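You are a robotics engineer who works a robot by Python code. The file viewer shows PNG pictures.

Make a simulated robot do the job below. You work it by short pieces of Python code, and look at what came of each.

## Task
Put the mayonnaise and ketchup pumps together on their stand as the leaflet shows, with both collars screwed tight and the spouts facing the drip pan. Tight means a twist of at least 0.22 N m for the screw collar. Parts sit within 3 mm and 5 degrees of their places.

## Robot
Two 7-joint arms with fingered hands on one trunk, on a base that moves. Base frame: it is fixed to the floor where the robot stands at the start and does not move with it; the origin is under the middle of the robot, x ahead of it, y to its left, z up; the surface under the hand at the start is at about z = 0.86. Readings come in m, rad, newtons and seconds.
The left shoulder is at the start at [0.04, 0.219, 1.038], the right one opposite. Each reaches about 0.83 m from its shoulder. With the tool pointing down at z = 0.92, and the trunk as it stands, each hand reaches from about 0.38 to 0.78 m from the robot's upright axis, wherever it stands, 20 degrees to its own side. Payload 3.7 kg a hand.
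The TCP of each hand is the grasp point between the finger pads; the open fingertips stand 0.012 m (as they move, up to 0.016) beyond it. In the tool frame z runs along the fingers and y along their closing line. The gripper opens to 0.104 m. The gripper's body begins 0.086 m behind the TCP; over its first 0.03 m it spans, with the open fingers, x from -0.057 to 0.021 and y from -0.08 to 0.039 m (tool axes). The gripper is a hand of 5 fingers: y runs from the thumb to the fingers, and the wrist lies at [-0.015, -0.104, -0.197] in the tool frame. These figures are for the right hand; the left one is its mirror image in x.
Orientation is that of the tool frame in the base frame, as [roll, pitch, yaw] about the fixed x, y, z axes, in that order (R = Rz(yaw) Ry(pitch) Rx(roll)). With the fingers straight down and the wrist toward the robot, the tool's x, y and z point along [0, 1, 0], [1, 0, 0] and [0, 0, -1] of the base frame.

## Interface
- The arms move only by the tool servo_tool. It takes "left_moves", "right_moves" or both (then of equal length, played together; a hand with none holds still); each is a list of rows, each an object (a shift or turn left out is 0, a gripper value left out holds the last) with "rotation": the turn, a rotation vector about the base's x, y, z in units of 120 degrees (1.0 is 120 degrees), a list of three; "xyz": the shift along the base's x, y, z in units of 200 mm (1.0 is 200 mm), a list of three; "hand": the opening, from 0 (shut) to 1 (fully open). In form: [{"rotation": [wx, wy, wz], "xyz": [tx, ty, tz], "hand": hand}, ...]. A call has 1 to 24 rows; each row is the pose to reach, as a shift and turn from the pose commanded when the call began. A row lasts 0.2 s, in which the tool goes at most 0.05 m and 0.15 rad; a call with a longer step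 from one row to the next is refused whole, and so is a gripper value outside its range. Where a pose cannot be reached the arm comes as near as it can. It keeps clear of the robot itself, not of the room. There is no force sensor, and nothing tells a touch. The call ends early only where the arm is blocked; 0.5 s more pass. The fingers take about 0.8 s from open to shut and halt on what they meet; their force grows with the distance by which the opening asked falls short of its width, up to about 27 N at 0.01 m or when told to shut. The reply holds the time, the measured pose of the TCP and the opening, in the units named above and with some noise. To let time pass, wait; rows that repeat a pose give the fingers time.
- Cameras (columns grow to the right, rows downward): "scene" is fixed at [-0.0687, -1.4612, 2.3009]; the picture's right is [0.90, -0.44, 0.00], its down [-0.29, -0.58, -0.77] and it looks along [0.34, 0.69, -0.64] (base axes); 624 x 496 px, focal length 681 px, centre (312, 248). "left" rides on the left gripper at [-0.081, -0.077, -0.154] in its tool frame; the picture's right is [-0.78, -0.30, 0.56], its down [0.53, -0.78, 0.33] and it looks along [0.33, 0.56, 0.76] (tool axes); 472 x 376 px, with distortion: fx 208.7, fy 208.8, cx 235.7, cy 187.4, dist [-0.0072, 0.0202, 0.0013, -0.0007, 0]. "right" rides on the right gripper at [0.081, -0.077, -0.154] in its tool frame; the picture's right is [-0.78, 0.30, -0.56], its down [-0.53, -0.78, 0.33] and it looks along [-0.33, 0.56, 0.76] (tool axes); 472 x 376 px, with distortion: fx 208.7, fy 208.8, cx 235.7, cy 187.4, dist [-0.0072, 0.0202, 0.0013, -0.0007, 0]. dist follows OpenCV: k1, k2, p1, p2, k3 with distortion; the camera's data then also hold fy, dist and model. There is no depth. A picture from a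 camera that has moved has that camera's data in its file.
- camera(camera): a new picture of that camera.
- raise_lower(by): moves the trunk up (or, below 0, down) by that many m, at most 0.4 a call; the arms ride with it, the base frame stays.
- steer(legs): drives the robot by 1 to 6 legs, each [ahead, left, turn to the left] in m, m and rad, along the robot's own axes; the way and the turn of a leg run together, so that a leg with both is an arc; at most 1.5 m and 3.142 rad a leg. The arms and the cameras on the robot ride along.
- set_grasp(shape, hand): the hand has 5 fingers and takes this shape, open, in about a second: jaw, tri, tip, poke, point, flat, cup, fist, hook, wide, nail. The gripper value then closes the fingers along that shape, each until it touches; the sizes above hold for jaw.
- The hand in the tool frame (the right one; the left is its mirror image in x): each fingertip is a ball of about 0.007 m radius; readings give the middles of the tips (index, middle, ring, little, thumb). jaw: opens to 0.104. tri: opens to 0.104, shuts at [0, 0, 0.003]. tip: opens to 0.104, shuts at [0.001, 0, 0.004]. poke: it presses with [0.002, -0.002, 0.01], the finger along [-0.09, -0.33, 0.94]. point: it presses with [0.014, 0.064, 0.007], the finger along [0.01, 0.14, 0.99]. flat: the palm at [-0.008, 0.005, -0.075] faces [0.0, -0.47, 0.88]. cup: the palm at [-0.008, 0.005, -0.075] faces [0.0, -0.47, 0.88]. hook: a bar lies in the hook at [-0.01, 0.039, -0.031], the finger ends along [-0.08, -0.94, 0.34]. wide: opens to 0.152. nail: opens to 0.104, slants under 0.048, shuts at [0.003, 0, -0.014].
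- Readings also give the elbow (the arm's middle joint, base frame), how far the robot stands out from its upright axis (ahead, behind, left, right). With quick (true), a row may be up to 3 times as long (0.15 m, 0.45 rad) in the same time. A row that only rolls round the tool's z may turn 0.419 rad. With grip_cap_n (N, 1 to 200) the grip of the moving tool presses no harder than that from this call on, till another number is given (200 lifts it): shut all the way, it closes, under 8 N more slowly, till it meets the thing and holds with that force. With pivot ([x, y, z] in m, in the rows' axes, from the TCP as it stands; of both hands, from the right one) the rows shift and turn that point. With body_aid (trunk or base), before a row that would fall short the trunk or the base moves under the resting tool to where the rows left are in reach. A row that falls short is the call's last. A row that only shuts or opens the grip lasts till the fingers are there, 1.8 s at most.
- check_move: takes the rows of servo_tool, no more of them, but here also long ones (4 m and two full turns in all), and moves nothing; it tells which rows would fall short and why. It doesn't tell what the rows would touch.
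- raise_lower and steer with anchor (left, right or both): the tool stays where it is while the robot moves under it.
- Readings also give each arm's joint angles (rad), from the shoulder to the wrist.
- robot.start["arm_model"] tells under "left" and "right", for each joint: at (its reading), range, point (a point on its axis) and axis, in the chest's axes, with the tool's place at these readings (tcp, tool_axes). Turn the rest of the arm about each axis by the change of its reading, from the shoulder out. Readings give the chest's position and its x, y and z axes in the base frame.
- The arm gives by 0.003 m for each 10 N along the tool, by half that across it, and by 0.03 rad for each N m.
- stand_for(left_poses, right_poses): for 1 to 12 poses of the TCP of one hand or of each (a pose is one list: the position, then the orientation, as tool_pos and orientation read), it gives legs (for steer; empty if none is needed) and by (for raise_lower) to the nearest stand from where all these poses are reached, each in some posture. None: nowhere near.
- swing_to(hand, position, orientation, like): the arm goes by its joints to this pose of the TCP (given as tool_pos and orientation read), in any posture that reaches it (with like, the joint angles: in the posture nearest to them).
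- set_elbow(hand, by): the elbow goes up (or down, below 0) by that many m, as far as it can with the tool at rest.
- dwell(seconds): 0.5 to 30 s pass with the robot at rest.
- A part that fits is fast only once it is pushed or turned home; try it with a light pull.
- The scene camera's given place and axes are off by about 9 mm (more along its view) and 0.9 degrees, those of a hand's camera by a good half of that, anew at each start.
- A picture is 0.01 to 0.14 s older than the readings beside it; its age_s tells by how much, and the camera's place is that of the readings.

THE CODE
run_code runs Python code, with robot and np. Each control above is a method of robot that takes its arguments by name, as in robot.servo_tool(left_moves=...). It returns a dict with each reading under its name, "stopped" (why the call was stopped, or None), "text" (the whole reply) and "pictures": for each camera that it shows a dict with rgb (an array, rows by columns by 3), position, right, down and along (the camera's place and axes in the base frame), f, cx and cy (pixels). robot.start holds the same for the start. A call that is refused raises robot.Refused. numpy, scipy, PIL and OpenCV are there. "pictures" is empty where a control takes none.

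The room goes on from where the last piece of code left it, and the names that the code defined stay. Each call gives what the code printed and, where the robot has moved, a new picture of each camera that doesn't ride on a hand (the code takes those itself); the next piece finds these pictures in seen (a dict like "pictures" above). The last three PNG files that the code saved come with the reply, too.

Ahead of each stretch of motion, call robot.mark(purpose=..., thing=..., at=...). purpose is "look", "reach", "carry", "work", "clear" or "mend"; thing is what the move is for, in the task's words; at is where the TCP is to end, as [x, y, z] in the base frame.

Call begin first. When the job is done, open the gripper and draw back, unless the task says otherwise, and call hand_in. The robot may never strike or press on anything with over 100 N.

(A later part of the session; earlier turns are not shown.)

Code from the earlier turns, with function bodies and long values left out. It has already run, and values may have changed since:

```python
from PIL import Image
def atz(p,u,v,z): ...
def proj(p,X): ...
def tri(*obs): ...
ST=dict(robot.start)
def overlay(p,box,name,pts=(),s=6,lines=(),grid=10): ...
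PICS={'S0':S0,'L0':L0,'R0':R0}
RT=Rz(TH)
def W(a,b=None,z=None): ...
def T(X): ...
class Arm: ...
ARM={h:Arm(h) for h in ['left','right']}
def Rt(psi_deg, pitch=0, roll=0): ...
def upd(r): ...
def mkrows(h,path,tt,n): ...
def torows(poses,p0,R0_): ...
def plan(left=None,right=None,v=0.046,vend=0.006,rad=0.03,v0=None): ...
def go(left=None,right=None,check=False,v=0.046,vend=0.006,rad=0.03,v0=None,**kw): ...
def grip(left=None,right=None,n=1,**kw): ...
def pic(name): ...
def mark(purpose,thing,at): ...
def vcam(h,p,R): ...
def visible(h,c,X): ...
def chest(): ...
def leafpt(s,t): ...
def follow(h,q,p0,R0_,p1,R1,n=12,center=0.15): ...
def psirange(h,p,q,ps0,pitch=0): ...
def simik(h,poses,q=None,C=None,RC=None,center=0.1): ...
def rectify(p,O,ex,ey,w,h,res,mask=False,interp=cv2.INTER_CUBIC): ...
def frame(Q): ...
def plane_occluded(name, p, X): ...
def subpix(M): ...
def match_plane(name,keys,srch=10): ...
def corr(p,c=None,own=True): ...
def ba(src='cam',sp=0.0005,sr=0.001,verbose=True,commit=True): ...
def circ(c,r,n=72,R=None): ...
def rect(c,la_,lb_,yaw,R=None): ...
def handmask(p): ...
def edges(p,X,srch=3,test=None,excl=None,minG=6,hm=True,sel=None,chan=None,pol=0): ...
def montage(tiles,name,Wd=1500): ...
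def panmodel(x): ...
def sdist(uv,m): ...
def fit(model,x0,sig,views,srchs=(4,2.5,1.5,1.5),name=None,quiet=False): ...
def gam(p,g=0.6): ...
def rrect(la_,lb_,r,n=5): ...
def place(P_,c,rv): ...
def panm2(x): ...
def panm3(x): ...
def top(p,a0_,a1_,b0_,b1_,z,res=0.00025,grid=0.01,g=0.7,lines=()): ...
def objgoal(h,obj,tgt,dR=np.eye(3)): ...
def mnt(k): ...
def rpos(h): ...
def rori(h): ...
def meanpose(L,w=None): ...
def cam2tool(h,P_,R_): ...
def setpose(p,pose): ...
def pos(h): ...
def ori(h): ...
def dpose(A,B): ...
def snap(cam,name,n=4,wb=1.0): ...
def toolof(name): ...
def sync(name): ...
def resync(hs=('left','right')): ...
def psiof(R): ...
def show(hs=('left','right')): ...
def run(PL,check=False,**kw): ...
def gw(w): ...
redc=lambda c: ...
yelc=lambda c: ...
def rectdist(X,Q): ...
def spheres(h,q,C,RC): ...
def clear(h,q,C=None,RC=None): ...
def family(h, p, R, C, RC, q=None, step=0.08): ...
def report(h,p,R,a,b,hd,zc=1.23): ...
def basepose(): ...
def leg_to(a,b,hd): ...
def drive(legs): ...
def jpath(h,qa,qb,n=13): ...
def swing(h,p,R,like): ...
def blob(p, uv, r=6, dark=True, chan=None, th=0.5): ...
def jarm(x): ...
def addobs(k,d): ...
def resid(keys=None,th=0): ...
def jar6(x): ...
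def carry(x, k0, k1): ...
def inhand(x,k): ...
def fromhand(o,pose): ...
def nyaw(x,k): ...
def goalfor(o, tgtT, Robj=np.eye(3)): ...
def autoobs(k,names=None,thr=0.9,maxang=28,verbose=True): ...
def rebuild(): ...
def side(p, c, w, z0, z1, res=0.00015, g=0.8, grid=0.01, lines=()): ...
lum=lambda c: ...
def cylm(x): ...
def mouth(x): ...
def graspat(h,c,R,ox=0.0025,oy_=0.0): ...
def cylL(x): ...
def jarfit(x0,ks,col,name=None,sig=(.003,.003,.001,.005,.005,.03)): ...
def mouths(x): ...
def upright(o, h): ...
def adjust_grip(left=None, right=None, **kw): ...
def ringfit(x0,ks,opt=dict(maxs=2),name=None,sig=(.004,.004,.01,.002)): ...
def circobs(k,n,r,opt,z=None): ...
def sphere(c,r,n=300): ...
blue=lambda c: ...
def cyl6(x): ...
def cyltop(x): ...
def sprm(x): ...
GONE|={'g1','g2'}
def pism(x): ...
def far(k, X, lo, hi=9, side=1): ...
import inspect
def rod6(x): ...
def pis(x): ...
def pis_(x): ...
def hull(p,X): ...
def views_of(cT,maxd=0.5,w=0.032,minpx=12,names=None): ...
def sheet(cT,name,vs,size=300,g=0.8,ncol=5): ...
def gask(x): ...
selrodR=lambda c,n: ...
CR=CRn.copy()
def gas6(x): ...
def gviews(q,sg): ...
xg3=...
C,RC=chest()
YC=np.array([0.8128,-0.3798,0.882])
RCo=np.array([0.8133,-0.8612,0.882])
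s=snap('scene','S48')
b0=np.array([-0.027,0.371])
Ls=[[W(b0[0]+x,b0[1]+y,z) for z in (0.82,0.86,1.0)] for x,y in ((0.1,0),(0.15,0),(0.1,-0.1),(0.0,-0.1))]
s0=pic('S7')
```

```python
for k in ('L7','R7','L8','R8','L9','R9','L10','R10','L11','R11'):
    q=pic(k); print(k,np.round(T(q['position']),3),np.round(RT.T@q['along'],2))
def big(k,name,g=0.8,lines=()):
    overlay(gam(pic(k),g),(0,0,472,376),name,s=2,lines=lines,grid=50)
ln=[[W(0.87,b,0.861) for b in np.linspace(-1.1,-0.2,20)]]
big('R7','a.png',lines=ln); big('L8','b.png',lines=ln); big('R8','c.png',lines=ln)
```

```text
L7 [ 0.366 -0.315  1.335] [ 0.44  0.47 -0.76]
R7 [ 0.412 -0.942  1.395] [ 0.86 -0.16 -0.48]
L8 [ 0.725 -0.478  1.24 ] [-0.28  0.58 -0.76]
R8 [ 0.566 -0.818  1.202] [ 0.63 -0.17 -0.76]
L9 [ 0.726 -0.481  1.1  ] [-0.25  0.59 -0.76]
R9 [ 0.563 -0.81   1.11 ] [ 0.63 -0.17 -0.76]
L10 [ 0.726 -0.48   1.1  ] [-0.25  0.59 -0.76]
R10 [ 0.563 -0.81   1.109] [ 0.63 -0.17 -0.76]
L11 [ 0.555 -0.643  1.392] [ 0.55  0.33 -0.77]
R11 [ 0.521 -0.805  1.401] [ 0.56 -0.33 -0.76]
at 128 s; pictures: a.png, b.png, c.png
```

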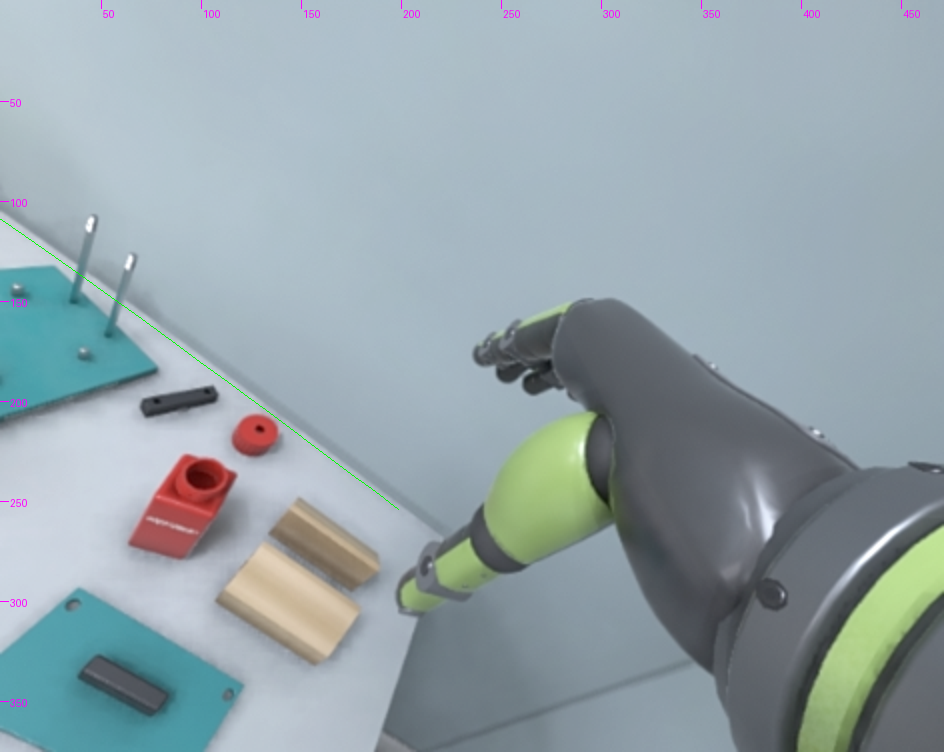

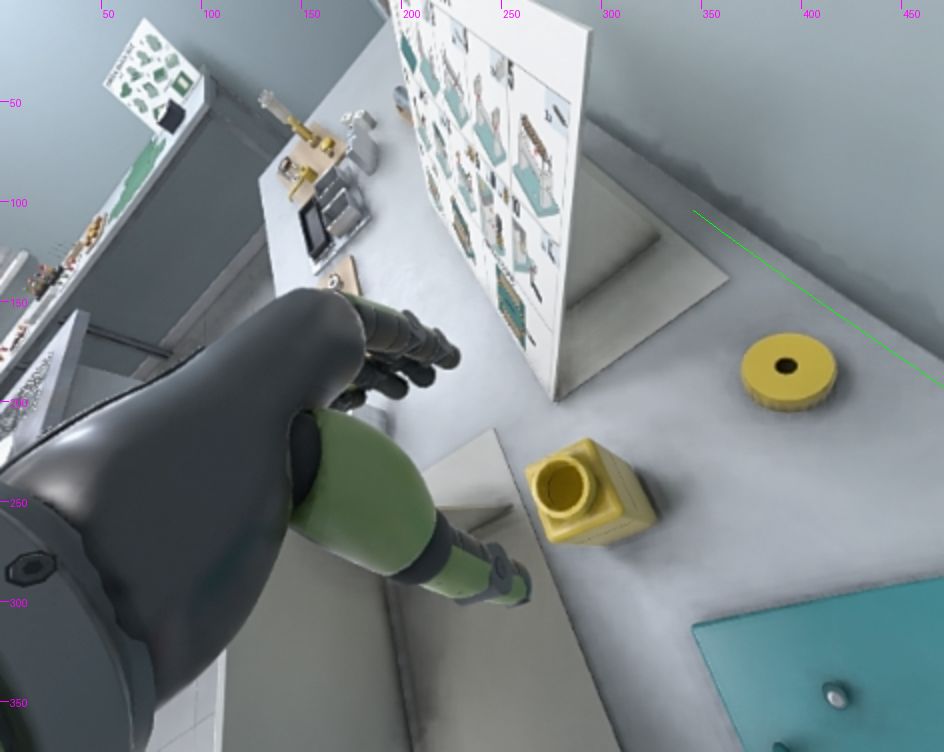

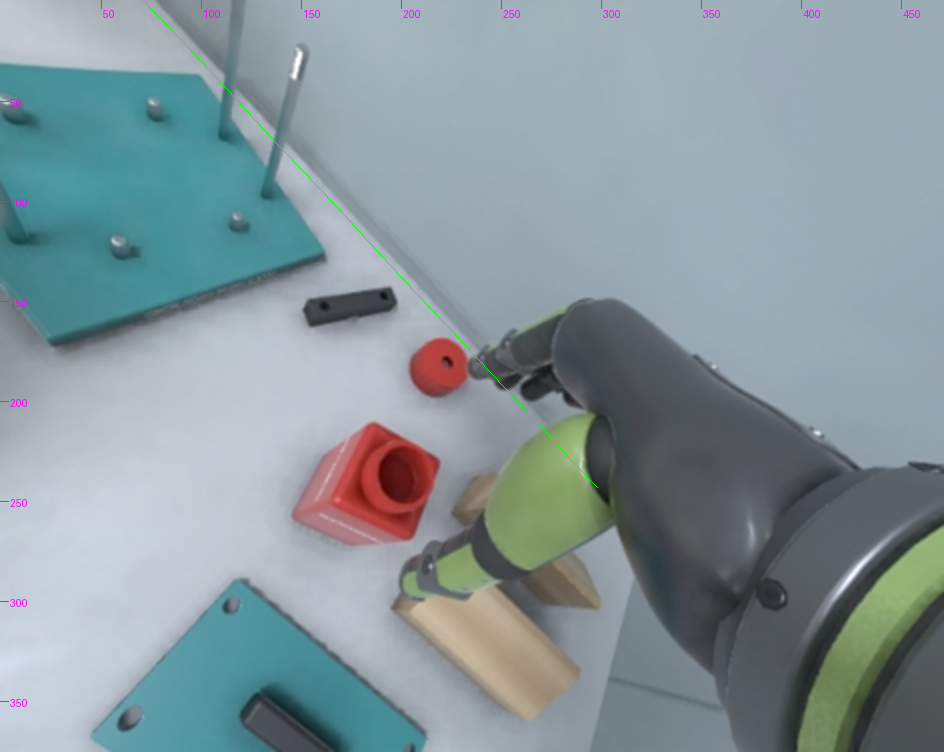

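```python
for k,pts in (('L8',[(440,158.5),(400,131),(330,84)]),('R8',[(160,94),(200,133),(220,152)]),('R7',[(100,173),(170,226),(200,249)])):
    q=pic(k); print(k,[np.round(T(atz(q,u,v,0.861)),3).tolist() for u,v in pts])
s=pic('S7')
overlay(gam(s,0.7),(0,110,160,230),'a.png',s=7,grid=10,lines=[[W(a,b,0) for b in np.linspace(0.8,4,30)] for a in (0.88,0.92)])
q=pic('L8'); overlay(gam(q,0.7),(290,50,472,230),'b.png',s=5,grid=20,lines=[[W(a,b,0.861) for b in np.linspace(-0.5,0,30)] for a in (0.87,0.89)])
```

```text
L8 [[0.884, -0.379, 0.861], [0.885, -0.31, 0.861], [0.884, -0.13, 0.861]]
R8 [[0.871, -0.651, 0.861], [0.879, -0.76, 0.861], [0.884, -0.818, 0.861]]
R7 [[0.893, -0.707, 0.861], [0.891, -0.971, 0.861], [0.889, -1.096, 0.861]]
at 128 s; pictures: a.png, b.png
```

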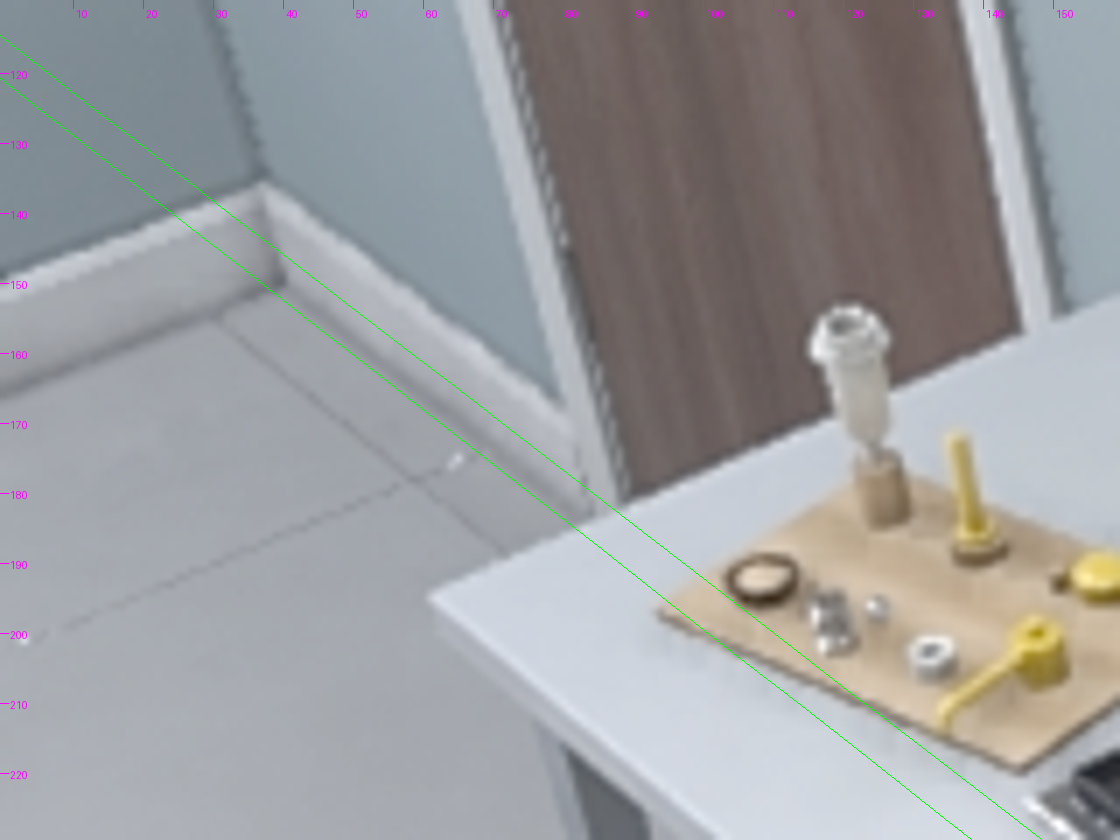

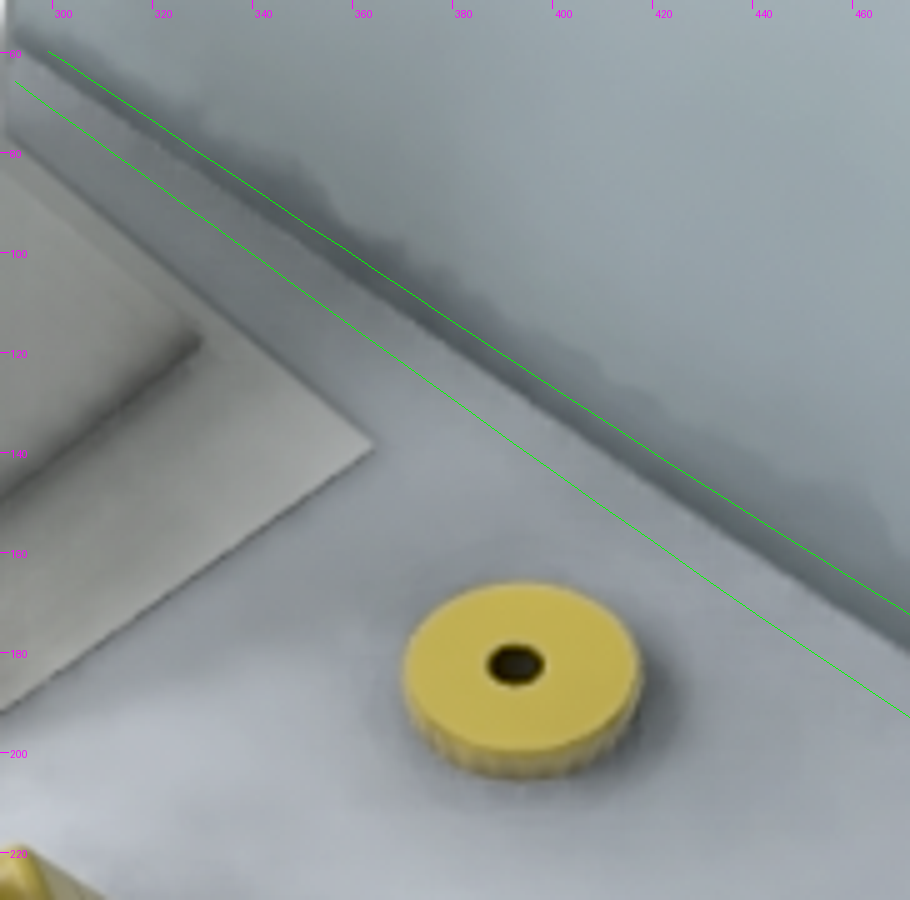

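```python
big('L11','a.png'); big('R11','b.png')
s=pic('S48'); overlay(gam(s,0.8),(380,255,560,385),'c.png',s=6,grid=10)
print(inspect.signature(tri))
```

```text
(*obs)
at 128 s; pictures: a.png, b.png, c.png
```

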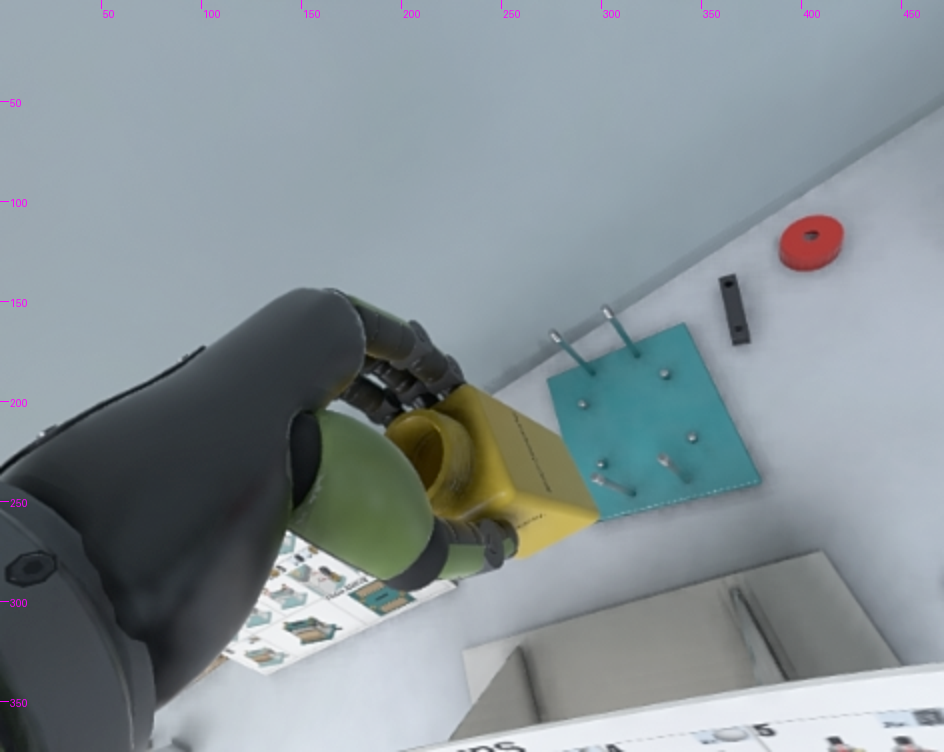

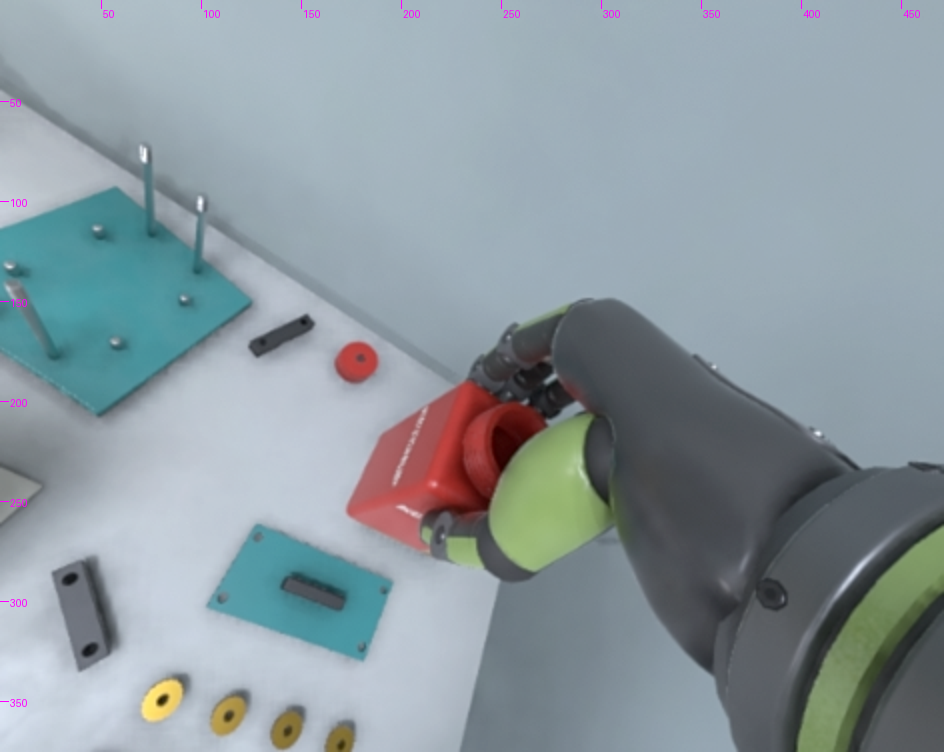

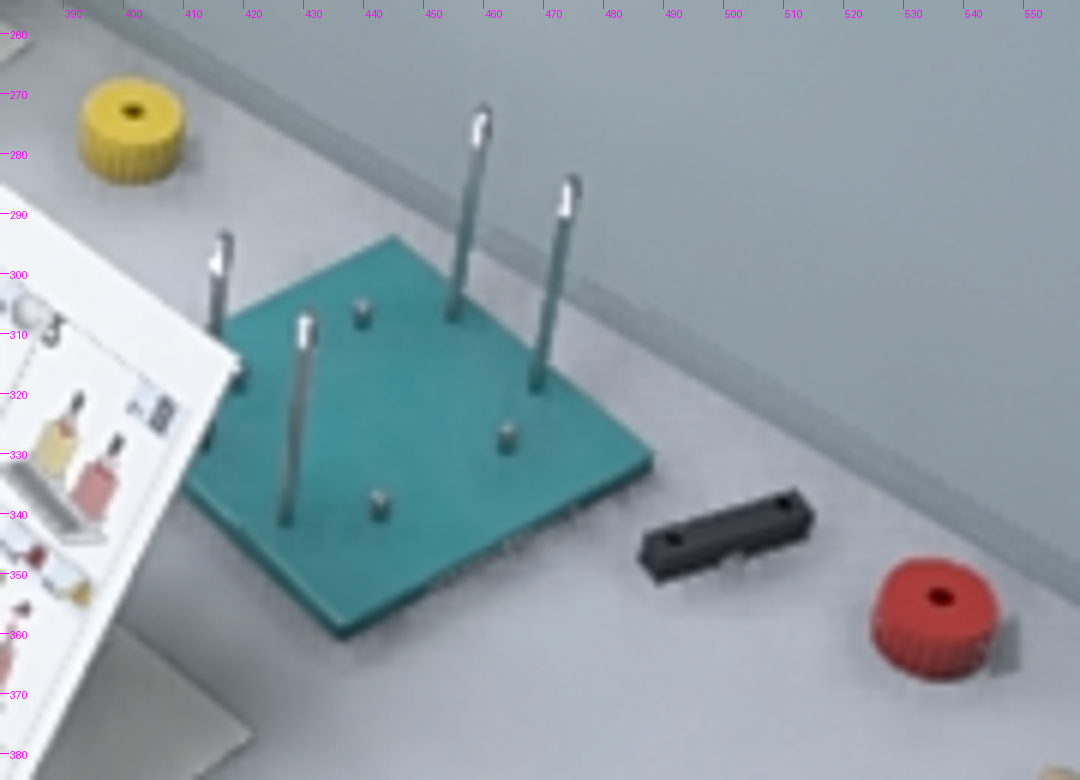

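```python
s=pic('S48'); L11=pic('L11'); R11=pic('R11')
def tr(*o):
    r=tri(*o); return r
for nm,o in (('far-left',[(s,460,273),(L11,277,166),(R11,72,73)]),('far-right',[(s,474.5,284.5),(L11,302.5,154),(R11,101,98)]),('near-right',[(s,430.5,307),(L11,331,229),(R11,6,141)]),('near-left',[(s,416.5,294),(L11,297,239)])):
    try: X=tri(*o)
    except Exception as e: print(e); break
    X=X[0] if isinstance(X,tuple) else X
    print(nm,T(X))
def col(x):
    return {'out':np.r_[circ(W(x[0],x[1],x[2]),x[3]),circ(W(x[0],x[1],0.861),x[3])],'hole':circ(W(x[0],x[1],x[2]),x[4])}
vy=views_of((0.8128,-0.3798,0.88),0.6); vr=views_of((0.8133,-0.8612,0.88),0.62); print([v[0] for v in vy],[v[0] for v in vr])
V=[]
for k in [v[0] for v in vy]+['S48']:
    q=pic(k); V+=[(q,'out',dict(maxs=3,minG=6,chan=yelc,pol=1)),(q,'hole',dict(maxs=2,minG=6,chan=lum,pol=-1))]
xcy=fit(col,[0.8128,-0.3798,0.889,0.027,0.006],[.003,.003,.003,.002,.002],V,name='a.png')
V=[]
for k in [v[0] for v in vr]+['S48']:
    q=pic(k); V+=[(q,'out',dict(maxs=3,minG=6,chan=redc,pol=1)),(q,'hole',dict(maxs=2,minG=6,chan=redc,pol=-1))]
xcr=fit(col,[0.8133,-0.8612,0.889,0.027,0.006],[.003,.003,.003,.002,.002],V,name='b.png')
```

```text
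far-left [ 0.8079 -0.5902  1.0193]
far-right [ 0.7999 -0.6463  1.016 ]
near-right [ 0.6456 -0.6149  1.0125]
near-left [ 0.6544 -0.5568  1.0172]
['L8', 'L9', 'L10'] ['R8', 'R9', 'R10', 'L11', 'R11']
fit [ 0.8117 -0.3817  0.8896  0.0259  0.0062] 
 +- [0.0001 0.0001 0.0003 0.0001 0.0001]
   [('L8', 'out', 128, 0.71), ('L8', 'hole', 30, 0.95), ('L9', 'out', 195, 0.15), ('L9', 'hole', 43, 0.38), ('L10', 'out', 196, 0.25), ('L10', 'hole', 43, 0.34), ('S48', 'out', 56, 0.27), ('S48', 'hole', 24, 0.18)]
fit [ 0.8134 -0.8613  0.8894  0.0258  0.0055] 
 +- [0.0002 0.0001 0.0003 0.0001 0.0002]
   [('R8', 'out', 77, 0.23), ('R8', 'hole', 24, 0.3), ('R9', 'out', 53, 0.11), ('R9', 'hole', 7, 0.29), ('R10', 'out', 60, 0.2), ('R10', 'hole', 12, 0.23), ('L11', 'out', 95, 0.1), ('L11', 'hole', 24, 0.14), ('R11', 'out', 65, 0.28), ('R11', 'hole', 24, 0.26), ('S48', 'out', 66, 0.31), ('S48', 'hole', 24, 0.57)]
at 128 s; pictures: a.png, b.png
```

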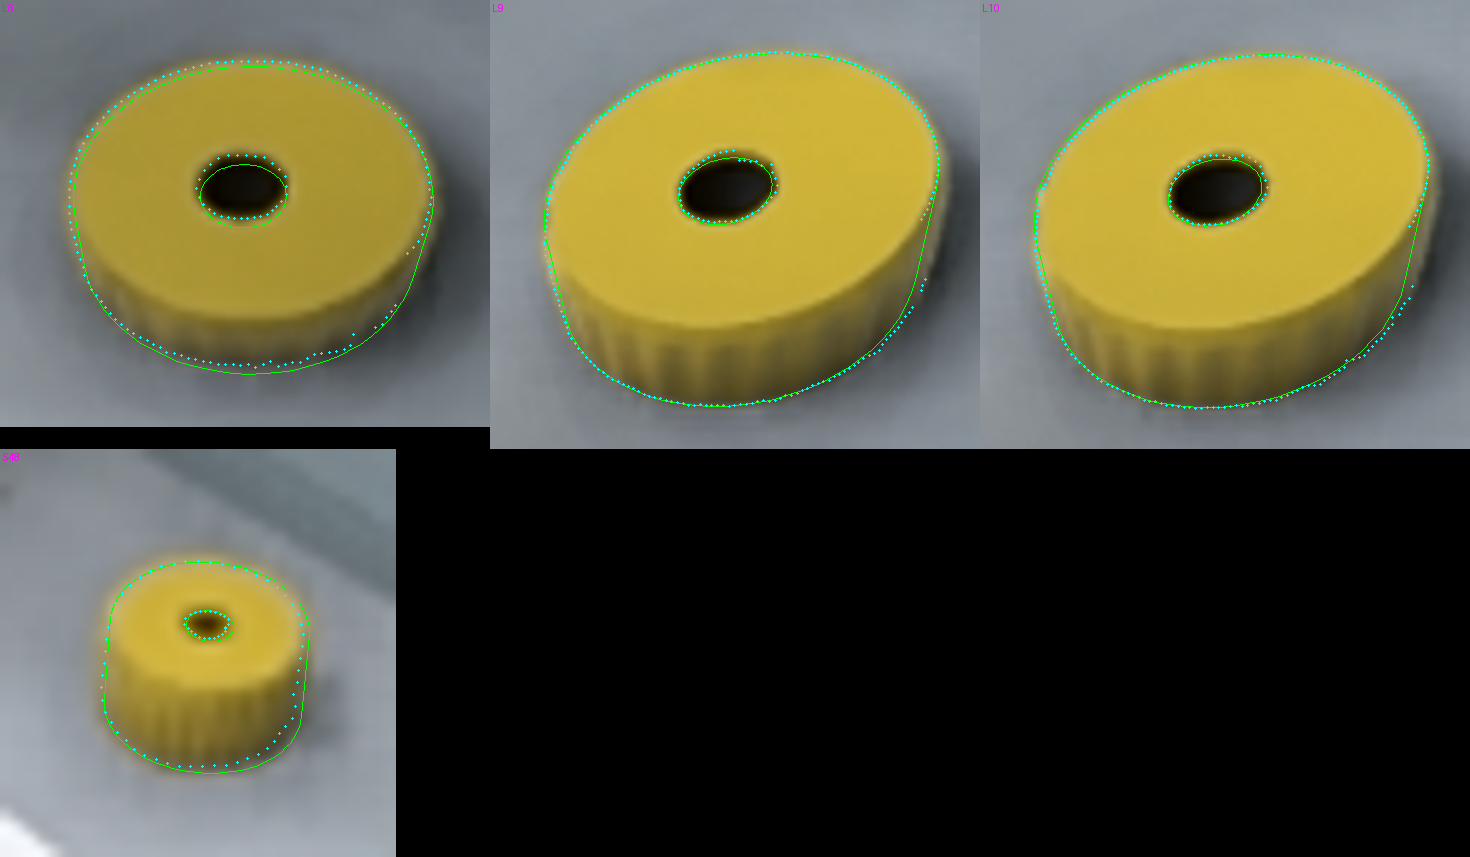

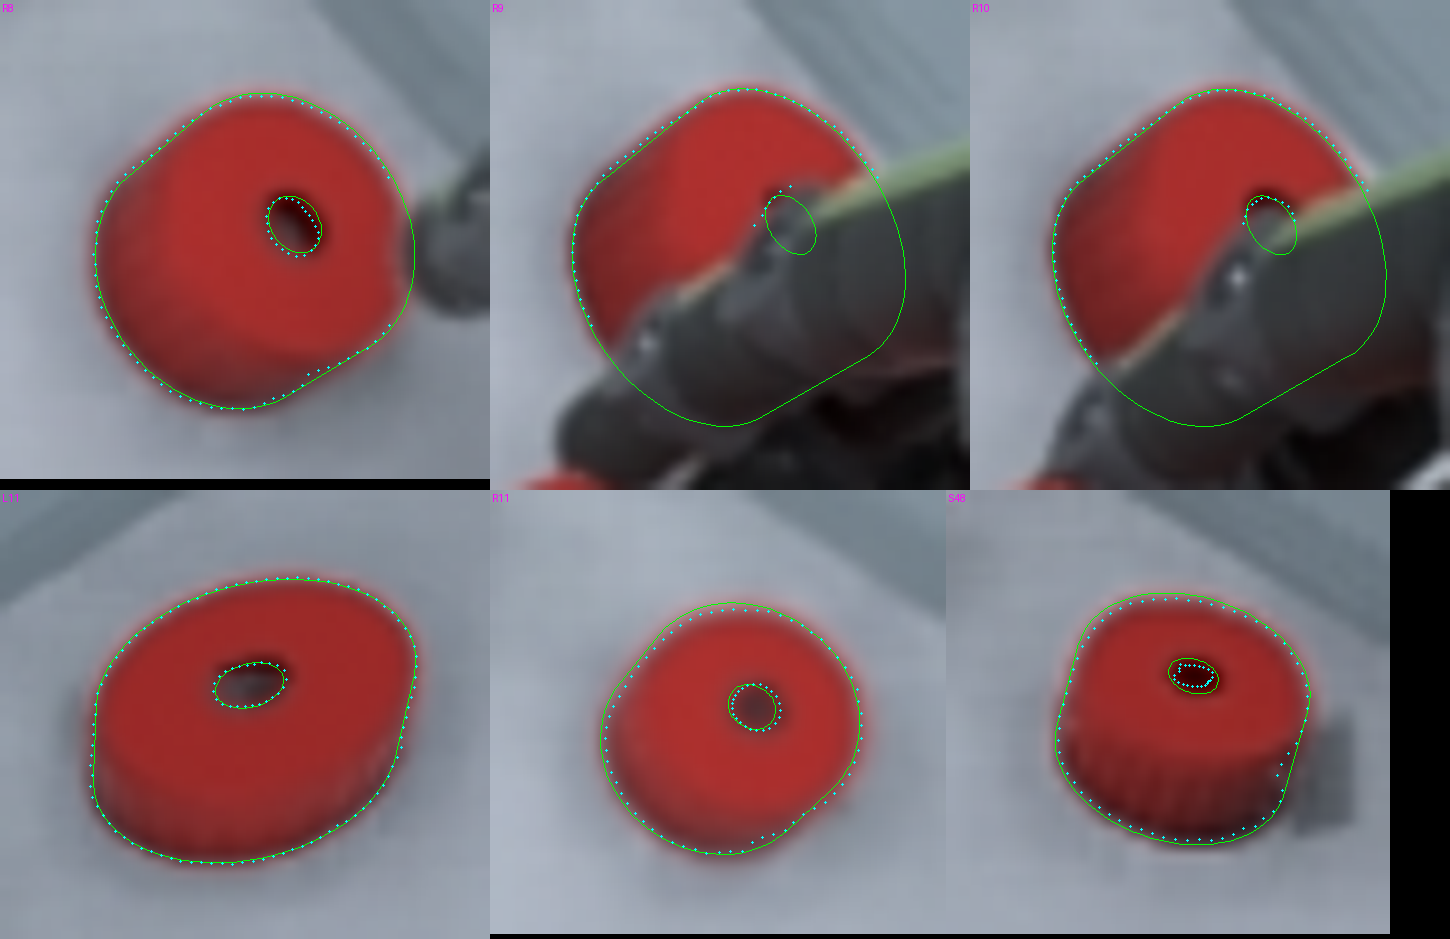

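```python
GONE.add('rgasket')
RR=Rt(0)
pl=pos('left'); tl=W(-0.027+0.55,0.371+0.25,1.23)
L=[(pl+[0,0,0.10],None),(W(0.515,0.52,1.19),Rt(-15),gw(0.066)),(tl,Rt(25),gw(0.072))]
pr=pos('right'); tr=graspat('right',W(0.507,0.2802,1.054+0.005+0.010),RR,0.0036,-0.0008)
Rr=[(pr+[0,0,0.04],None),(W(0.40,0.08,1.07),RR),(tr+[0,0,0.025],RR),(tr,RR)]
PL=plan(left=L,right=Rr,v=0.04,vend=0.006,v0=0.006)
# distance between the two hands on the way
C,RC=chest(); ql=simik('left',PL['left']); qr=simik('right',PL['right'])
for (a,oa),(b,ob) in zip(ql,qr):
    Xa,ra,_=spheres('left',a,C,RC); Xb,rb,_=spheres('right',b,C,RC)
    print(oa,ob,round((np.linalg.norm(Xa[:,None]-Xb[None],axis=2)-ra[:,None]-rb[None]).min(),3),np.round(a,2))
run(PL,check=True)['ok']
```

```text
True True 0.315 [ 1.76  0.49 -1.89  1.63  1.52 -0.7   0.34]
True True 0.313 [ 1.75  0.51 -1.79  1.63  1.53 -0.81  0.31]
True True 0.301 [ 1.77  0.52 -1.69  1.62  1.57 -0.91  0.28]
True True 0.29 [ 1.8   0.56 -1.62  1.64  1.56 -1.    0.35]
True True 0.277 [ 1.82  0.61 -1.59  1.67  1.51 -1.07  0.45]
True True 0.265 [ 1.84  0.66 -1.56  1.69  1.48 -1.15  0.55]
True True 0.254 [ 1.86  0.69 -1.54  1.7   1.46 -1.22  0.63]
True True 0.239 [ 1.89  0.73 -1.52  1.7   1.44 -1.29  0.7 ]
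True True 0.221 [ 1.92  0.75 -1.52  1.69  1.41 -1.35  0.78]
True True 0.199 [ 1.94  0.76 -1.52  1.69  1.39 -1.41  0.87]
True True 0.179 [ 1.96  0.77 -1.53  1.68  1.36 -1.46  0.95]
True True 0.161 [ 1.99  0.77 -1.55  1.67  1.34 -1.51  1.03]
True True 0.148 [ 2.02  0.77 -1.58  1.65  1.33 -1.56  1.1 ]
True True 0.143 [ 2.04  0.77 -1.6   1.63  1.33 -1.6   1.15]
True True 0.15 [ 2.06  0.77 -1.62  1.61  1.32 -1.62  1.19]
True True 0.161 [ 2.07  0.77 -1.64  1.6   1.33 -1.63  1.21]
16 rows: in reach
at 128 s; pictures: scene
```

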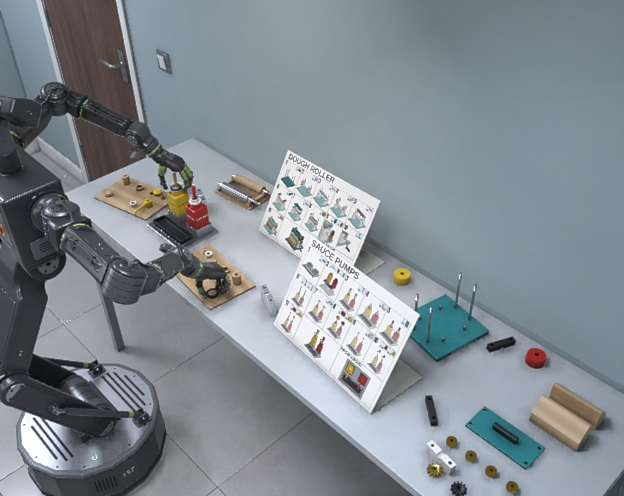

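```python
mark('carry','gasket of the ketchup pump',tr)
run(PL); show()
p=snap('right','R49'); l=snap('left','L49')
o=inhand(np.r_[xg3[:3],0,0,0],'R48'); x0=fromhand(o,toolof('R49'))
xh=fit(gas6,np.r_[x0[:5],0.015,0.0036],[.002,.002,.001,.05,.05,.0003,.0003],gviews(p,-1),name='a.png')
oG=inhand(np.r_[xh[:5],0],'R49'); print(oG[0],np.rad2deg(xh[3:5]))
CRn=fit(cyltop,CR,[.003,.003,.0005],[(p,'fl',dict(maxs=3,minG=5,chan=redc,pol=-1,sel=lambda c,n:n[0]<0.2))])
overlay(gam(p,0.7),(110,130,270,290),'b.png',s=6)
```

```text
left T [0.5222 0.6199 1.229 ] psi 24.91 tilt [-0.26  0.07] read-cmd [-0.8 -1.1 -1. ] [ 1.  5. -2.] w 0.0723 elb [0.188 0.774 1.418] q [ 2.44  0.66 -2.18  1.61  1.61 -1.33  1.25]
right T [0.5071 0.2836 1.069 ] psi -0.07 tilt [-0.21 -0.23] read-cmd [-0.7 -0.2  0. ] [-4.  4. -1.] w 0.0327 elb [ 0.285 -0.003  1.278] q [ 1.77  0.57 -1.69  1.82 -2.04  1.34 -1.81]
t 132.1 base [-0.027   0.3709] hd 0.0 chest z 1.2285
R49 cam-cmd [-0.8 -0.2  1.6] [-4.  4. -4.] read-cmd [-0.7 -0.2  0. ] [-4.  4. -1.]
L49 cam-cmd [ 0.6 -2.5  0.5] [ 3.  4. -0.] read-cmd [-0.8 -1.1 -1. ] [ 1.  5. -2.]
fit [0.5068 0.2792 1.067  0.0138 0.0228 0.0151 0.0034] 
 +- [0.0004 0.0004 0.0008 0.0122 0.0124 0.0001 0.0002]
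   [('R49', 'out', 54, 0.11), ('R49', 'itop', 39, 0.1), ('R49', 'ibot', 44, 0.07)]
[-0.0044 -0.0005  0.0025] [0.793  1.3071]
fit [0.5074 0.2801 1.0043] 
 +- [0.0002 0.0002 0.0005]
   [('R49', 'fl', 55, 0.1)]
at 132 s; pictures: scene, a.png, b.png
```

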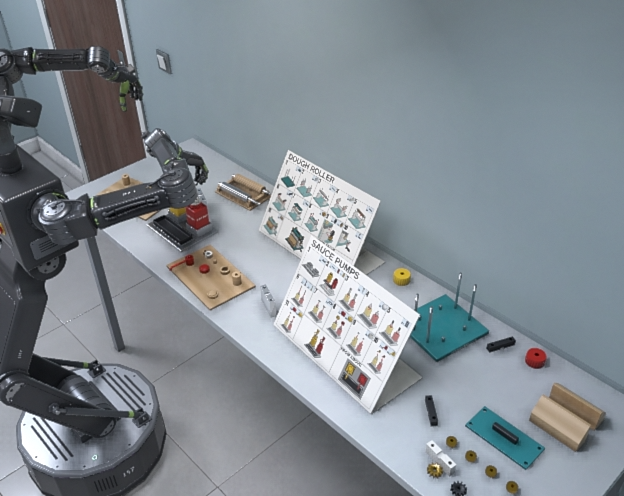

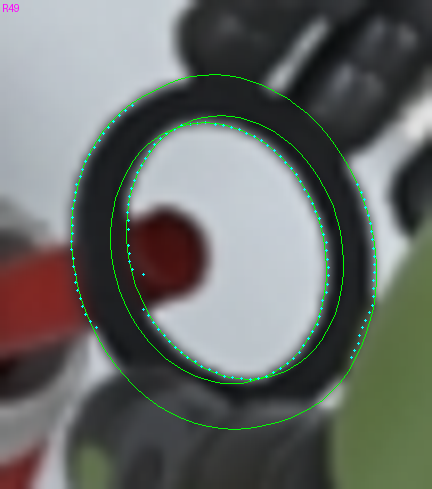

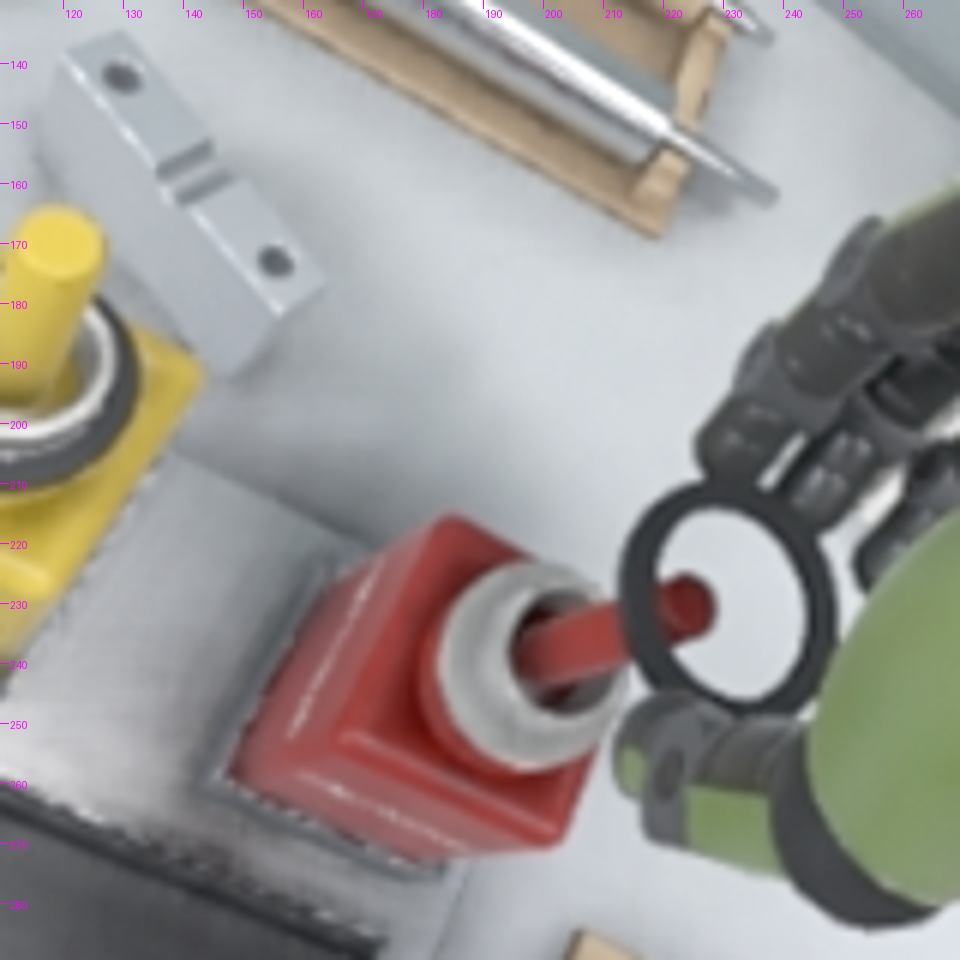

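```python
sync('R49')
pg,Rg=goalfor(upright((oG[0],inhand(np.r_[xh[:3],0.5*xh[3:5],0],'R49')[1]),'right'),[CRn[0],CRn[1],1.004+0.0036+0.003])
mark('carry','gasket of the ketchup pump',pg+[0,0,-0.013])
go(right=[(pg+[0,0,0.04],Rg),(pg,Rg)],v=0.015,vend=0.004,v0=0.005,rad=0.01)
show(['right']); p=snap('right','R50')
CRn=fit(cyltop,CRn,[.003,.003,.0005],[(p,'fl',dict(maxs=3,minG=5,chan=redc,pol=-1,sel=lambda c,n:c[0]<215 and n[0]<0))])
print(fromhand(oG,toolof('R50')))
overlay(gam(p,0.7),(180,190,270,270),'a.png',s=11,lines=[circ(W(CRn),0.012),circ(W(CRn),0.014)])
```

```text
right T [0.5075 0.2848 1.0119] psi -0.24 tilt [ 0.43 -0.29] read-cmd [-0.3  0.2 -1.2] [ 5.  1. -2.] w 0.033 elb [0.291 0.002 1.255] q [ 1.68  0.56 -1.77  1.84 -2.17  1.26 -1.72]
t 133.5 base [-0.027   0.3709] hd 0.0 chest z 1.228
R50 cam-cmd [-0.9  1.3 -0.8] [ 6.  0. -2.] read-cmd [-0.3  0.2 -1.2] [ 5.  1. -2.]
fit [0.5079 0.2793 1.0044] 
 +- [0.0004 0.0003 0.0005]
   [('R50', 'fl', 33, 0.14)]
[ 0.5069  0.2807  1.0099  0.0104  0.0119 -0.0016]
at 133 s; pictures: scene, a.png
```

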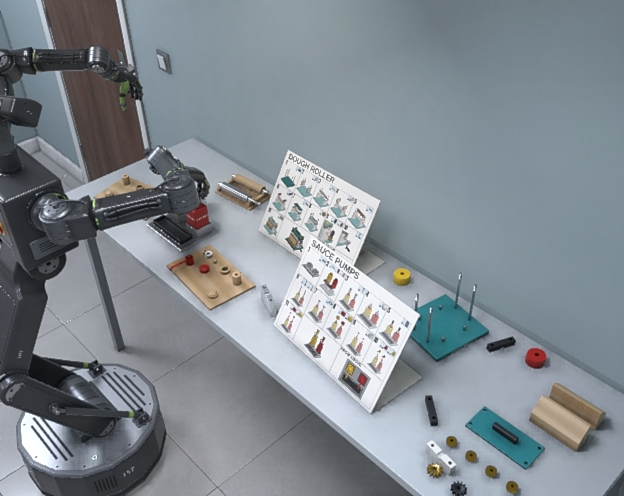

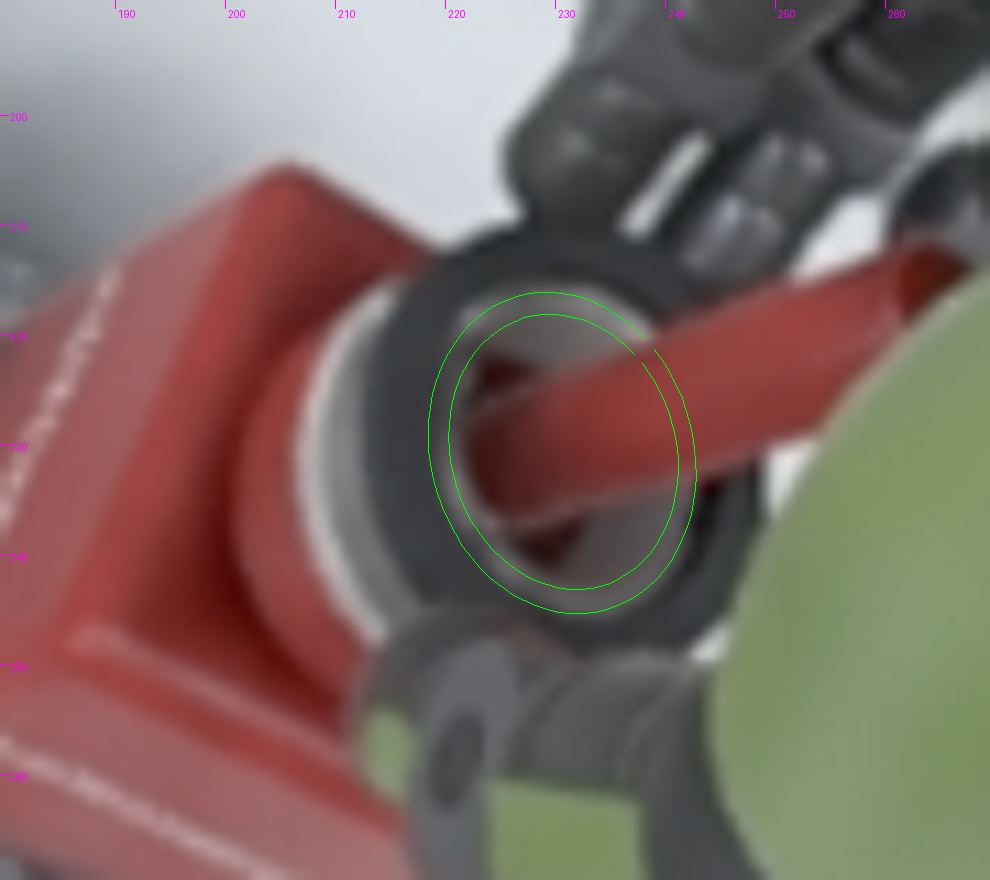

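```python
d=RT@np.array([0.0009,-0.0011,0]); p1=pos('right')+d+[0,0,-0.001]; p2=p1+[0,0,-0.011]
go(right=[(p1,None),(p2,None)],v=0.004,vend=0.002,rad=0.001,v0=0.002)
show(['right']); p=snap('right','R51')
x0=fromhand(oG,toolof('R51')); print(x0); M=gas6(np.r_[x0[:5],xh[5:]])
overlay(gam(p,0.7),(185,190,275,270),'a.png',s=11,lines=[circ(W(CRn),0.012),hull(p,M['out'])])
```

```text
right T [0.5083 0.2856 1.0014] psi -0.24 tilt [ 0.55 -0.29] read-cmd [-0.5  2.1  0.3] [ 5. -1. -2.] w 0.0316 elb [ 0.289 -0.     1.25 ] q [ 1.66  0.56 -1.78  1.83 -2.2   1.25 -1.71]
t 134.7 base [-0.027   0.3709] hd 0.0 chest z 1.2281
R51 cam-cmd [-0.6  2.1  1.2] [ 5.  1. -2.] read-cmd [-0.5  2.1  0.3] [ 5. -1. -2.]
[ 0.5079  0.2805  0.9991  0.01    0.0117 -0.0013]
at 135 s; pictures: scene, a.png
```

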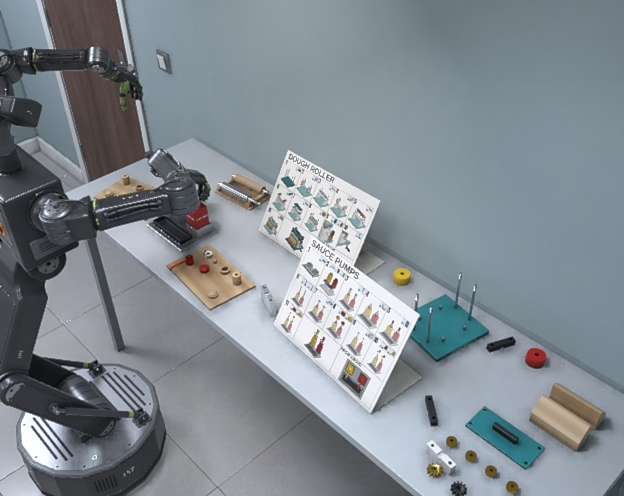

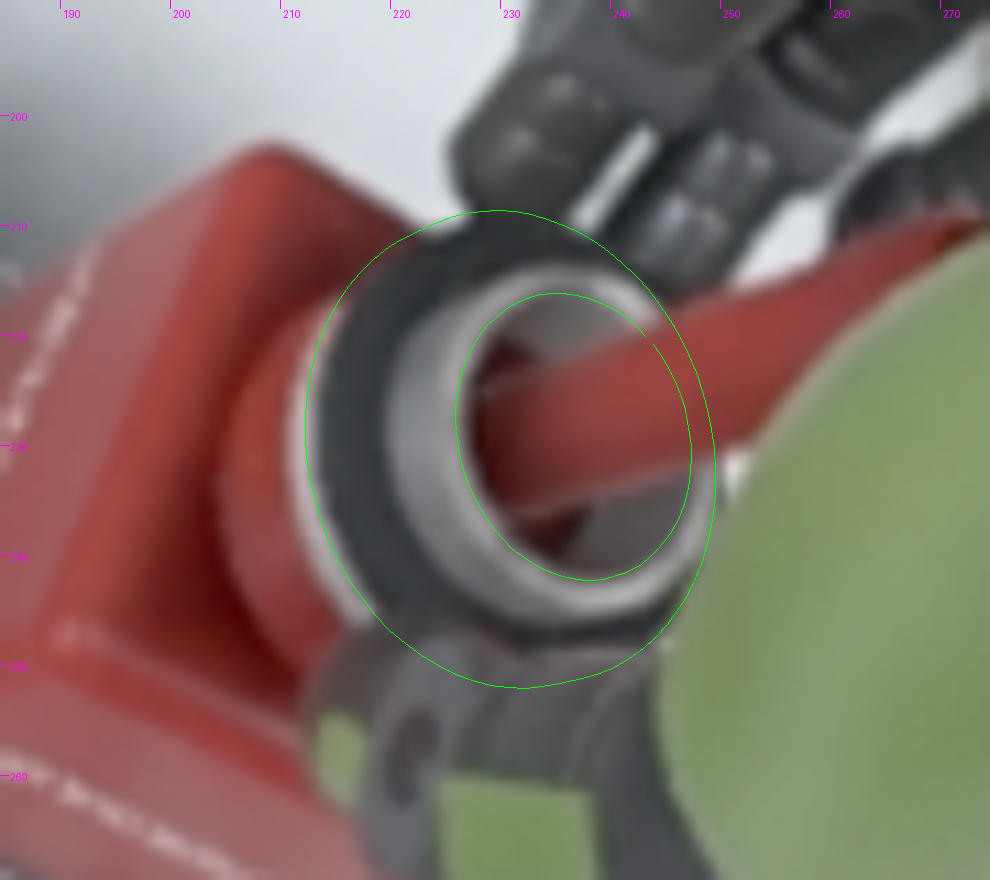

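```python
pr=pos('right'); tr=W(-0.027+0.55,0.371-0.28,1.23)
mark('clear','gasket of the ketchup pump',tr)
grip(right=gw(0.056))
Rr=[(pr+[0,0,0.10],None),(W(0.515,0.19,1.19),Rt(-6),gw(0.066)),(tr,Rt(-10),gw(0.072))]
go(right=Rr,v=0.04,vend=0.01,v0=0.008); show()
p=snap('right','R52'); l=snap('left','L52')
tiles=[]
for q in (p,l):
    u,v=proj(q,W(0.508,0.335,1.0)); overlay(gam(q,0.8),(int(u-55),int(v-55),int(u+55),int(v+55)),'t.png',s=6); tiles.append(Image.open('t.png').copy())
montage(tiles,'a.png')
```

```text
left T [0.5222 0.6187 1.2307] psi 24.91 tilt [-0.31  0.17] read-cmd [-0.8 -2.3  0.7] [ 3.  5. -2.] w 0.0723 elb [0.193 0.775 1.421] q [ 2.44  0.66 -2.18  1.6   1.61 -1.33  1.25]
right T [0.521  0.09   1.2318] psi -10.09 tilt [-0.03  0.01] read-cmd [-2.  -1.   1.8] [ 0.  1. -2.] w 0.0708 elb [ 0.198 -0.084  1.326] q [ 2.05  0.9  -1.58  1.61 -1.76  1.51 -2.27]
t 139.2 base [-0.027   0.3709] hd 0.0 chest z 1.2268
R52 cam-cmd [-1.2 -0.6  2.9] [ 1. -1. -1.] read-cmd [-2.  -1.   1.8] [ 0.  1. -2.]
L52 cam-cmd [ 0.9 -3.1  1. ] [ 3.  4. -1.] read-cmd [-0.8 -2.3  0.7] [ 3.  5. -2.]
at 139 s; pictures: scene, t.png, a.png
```

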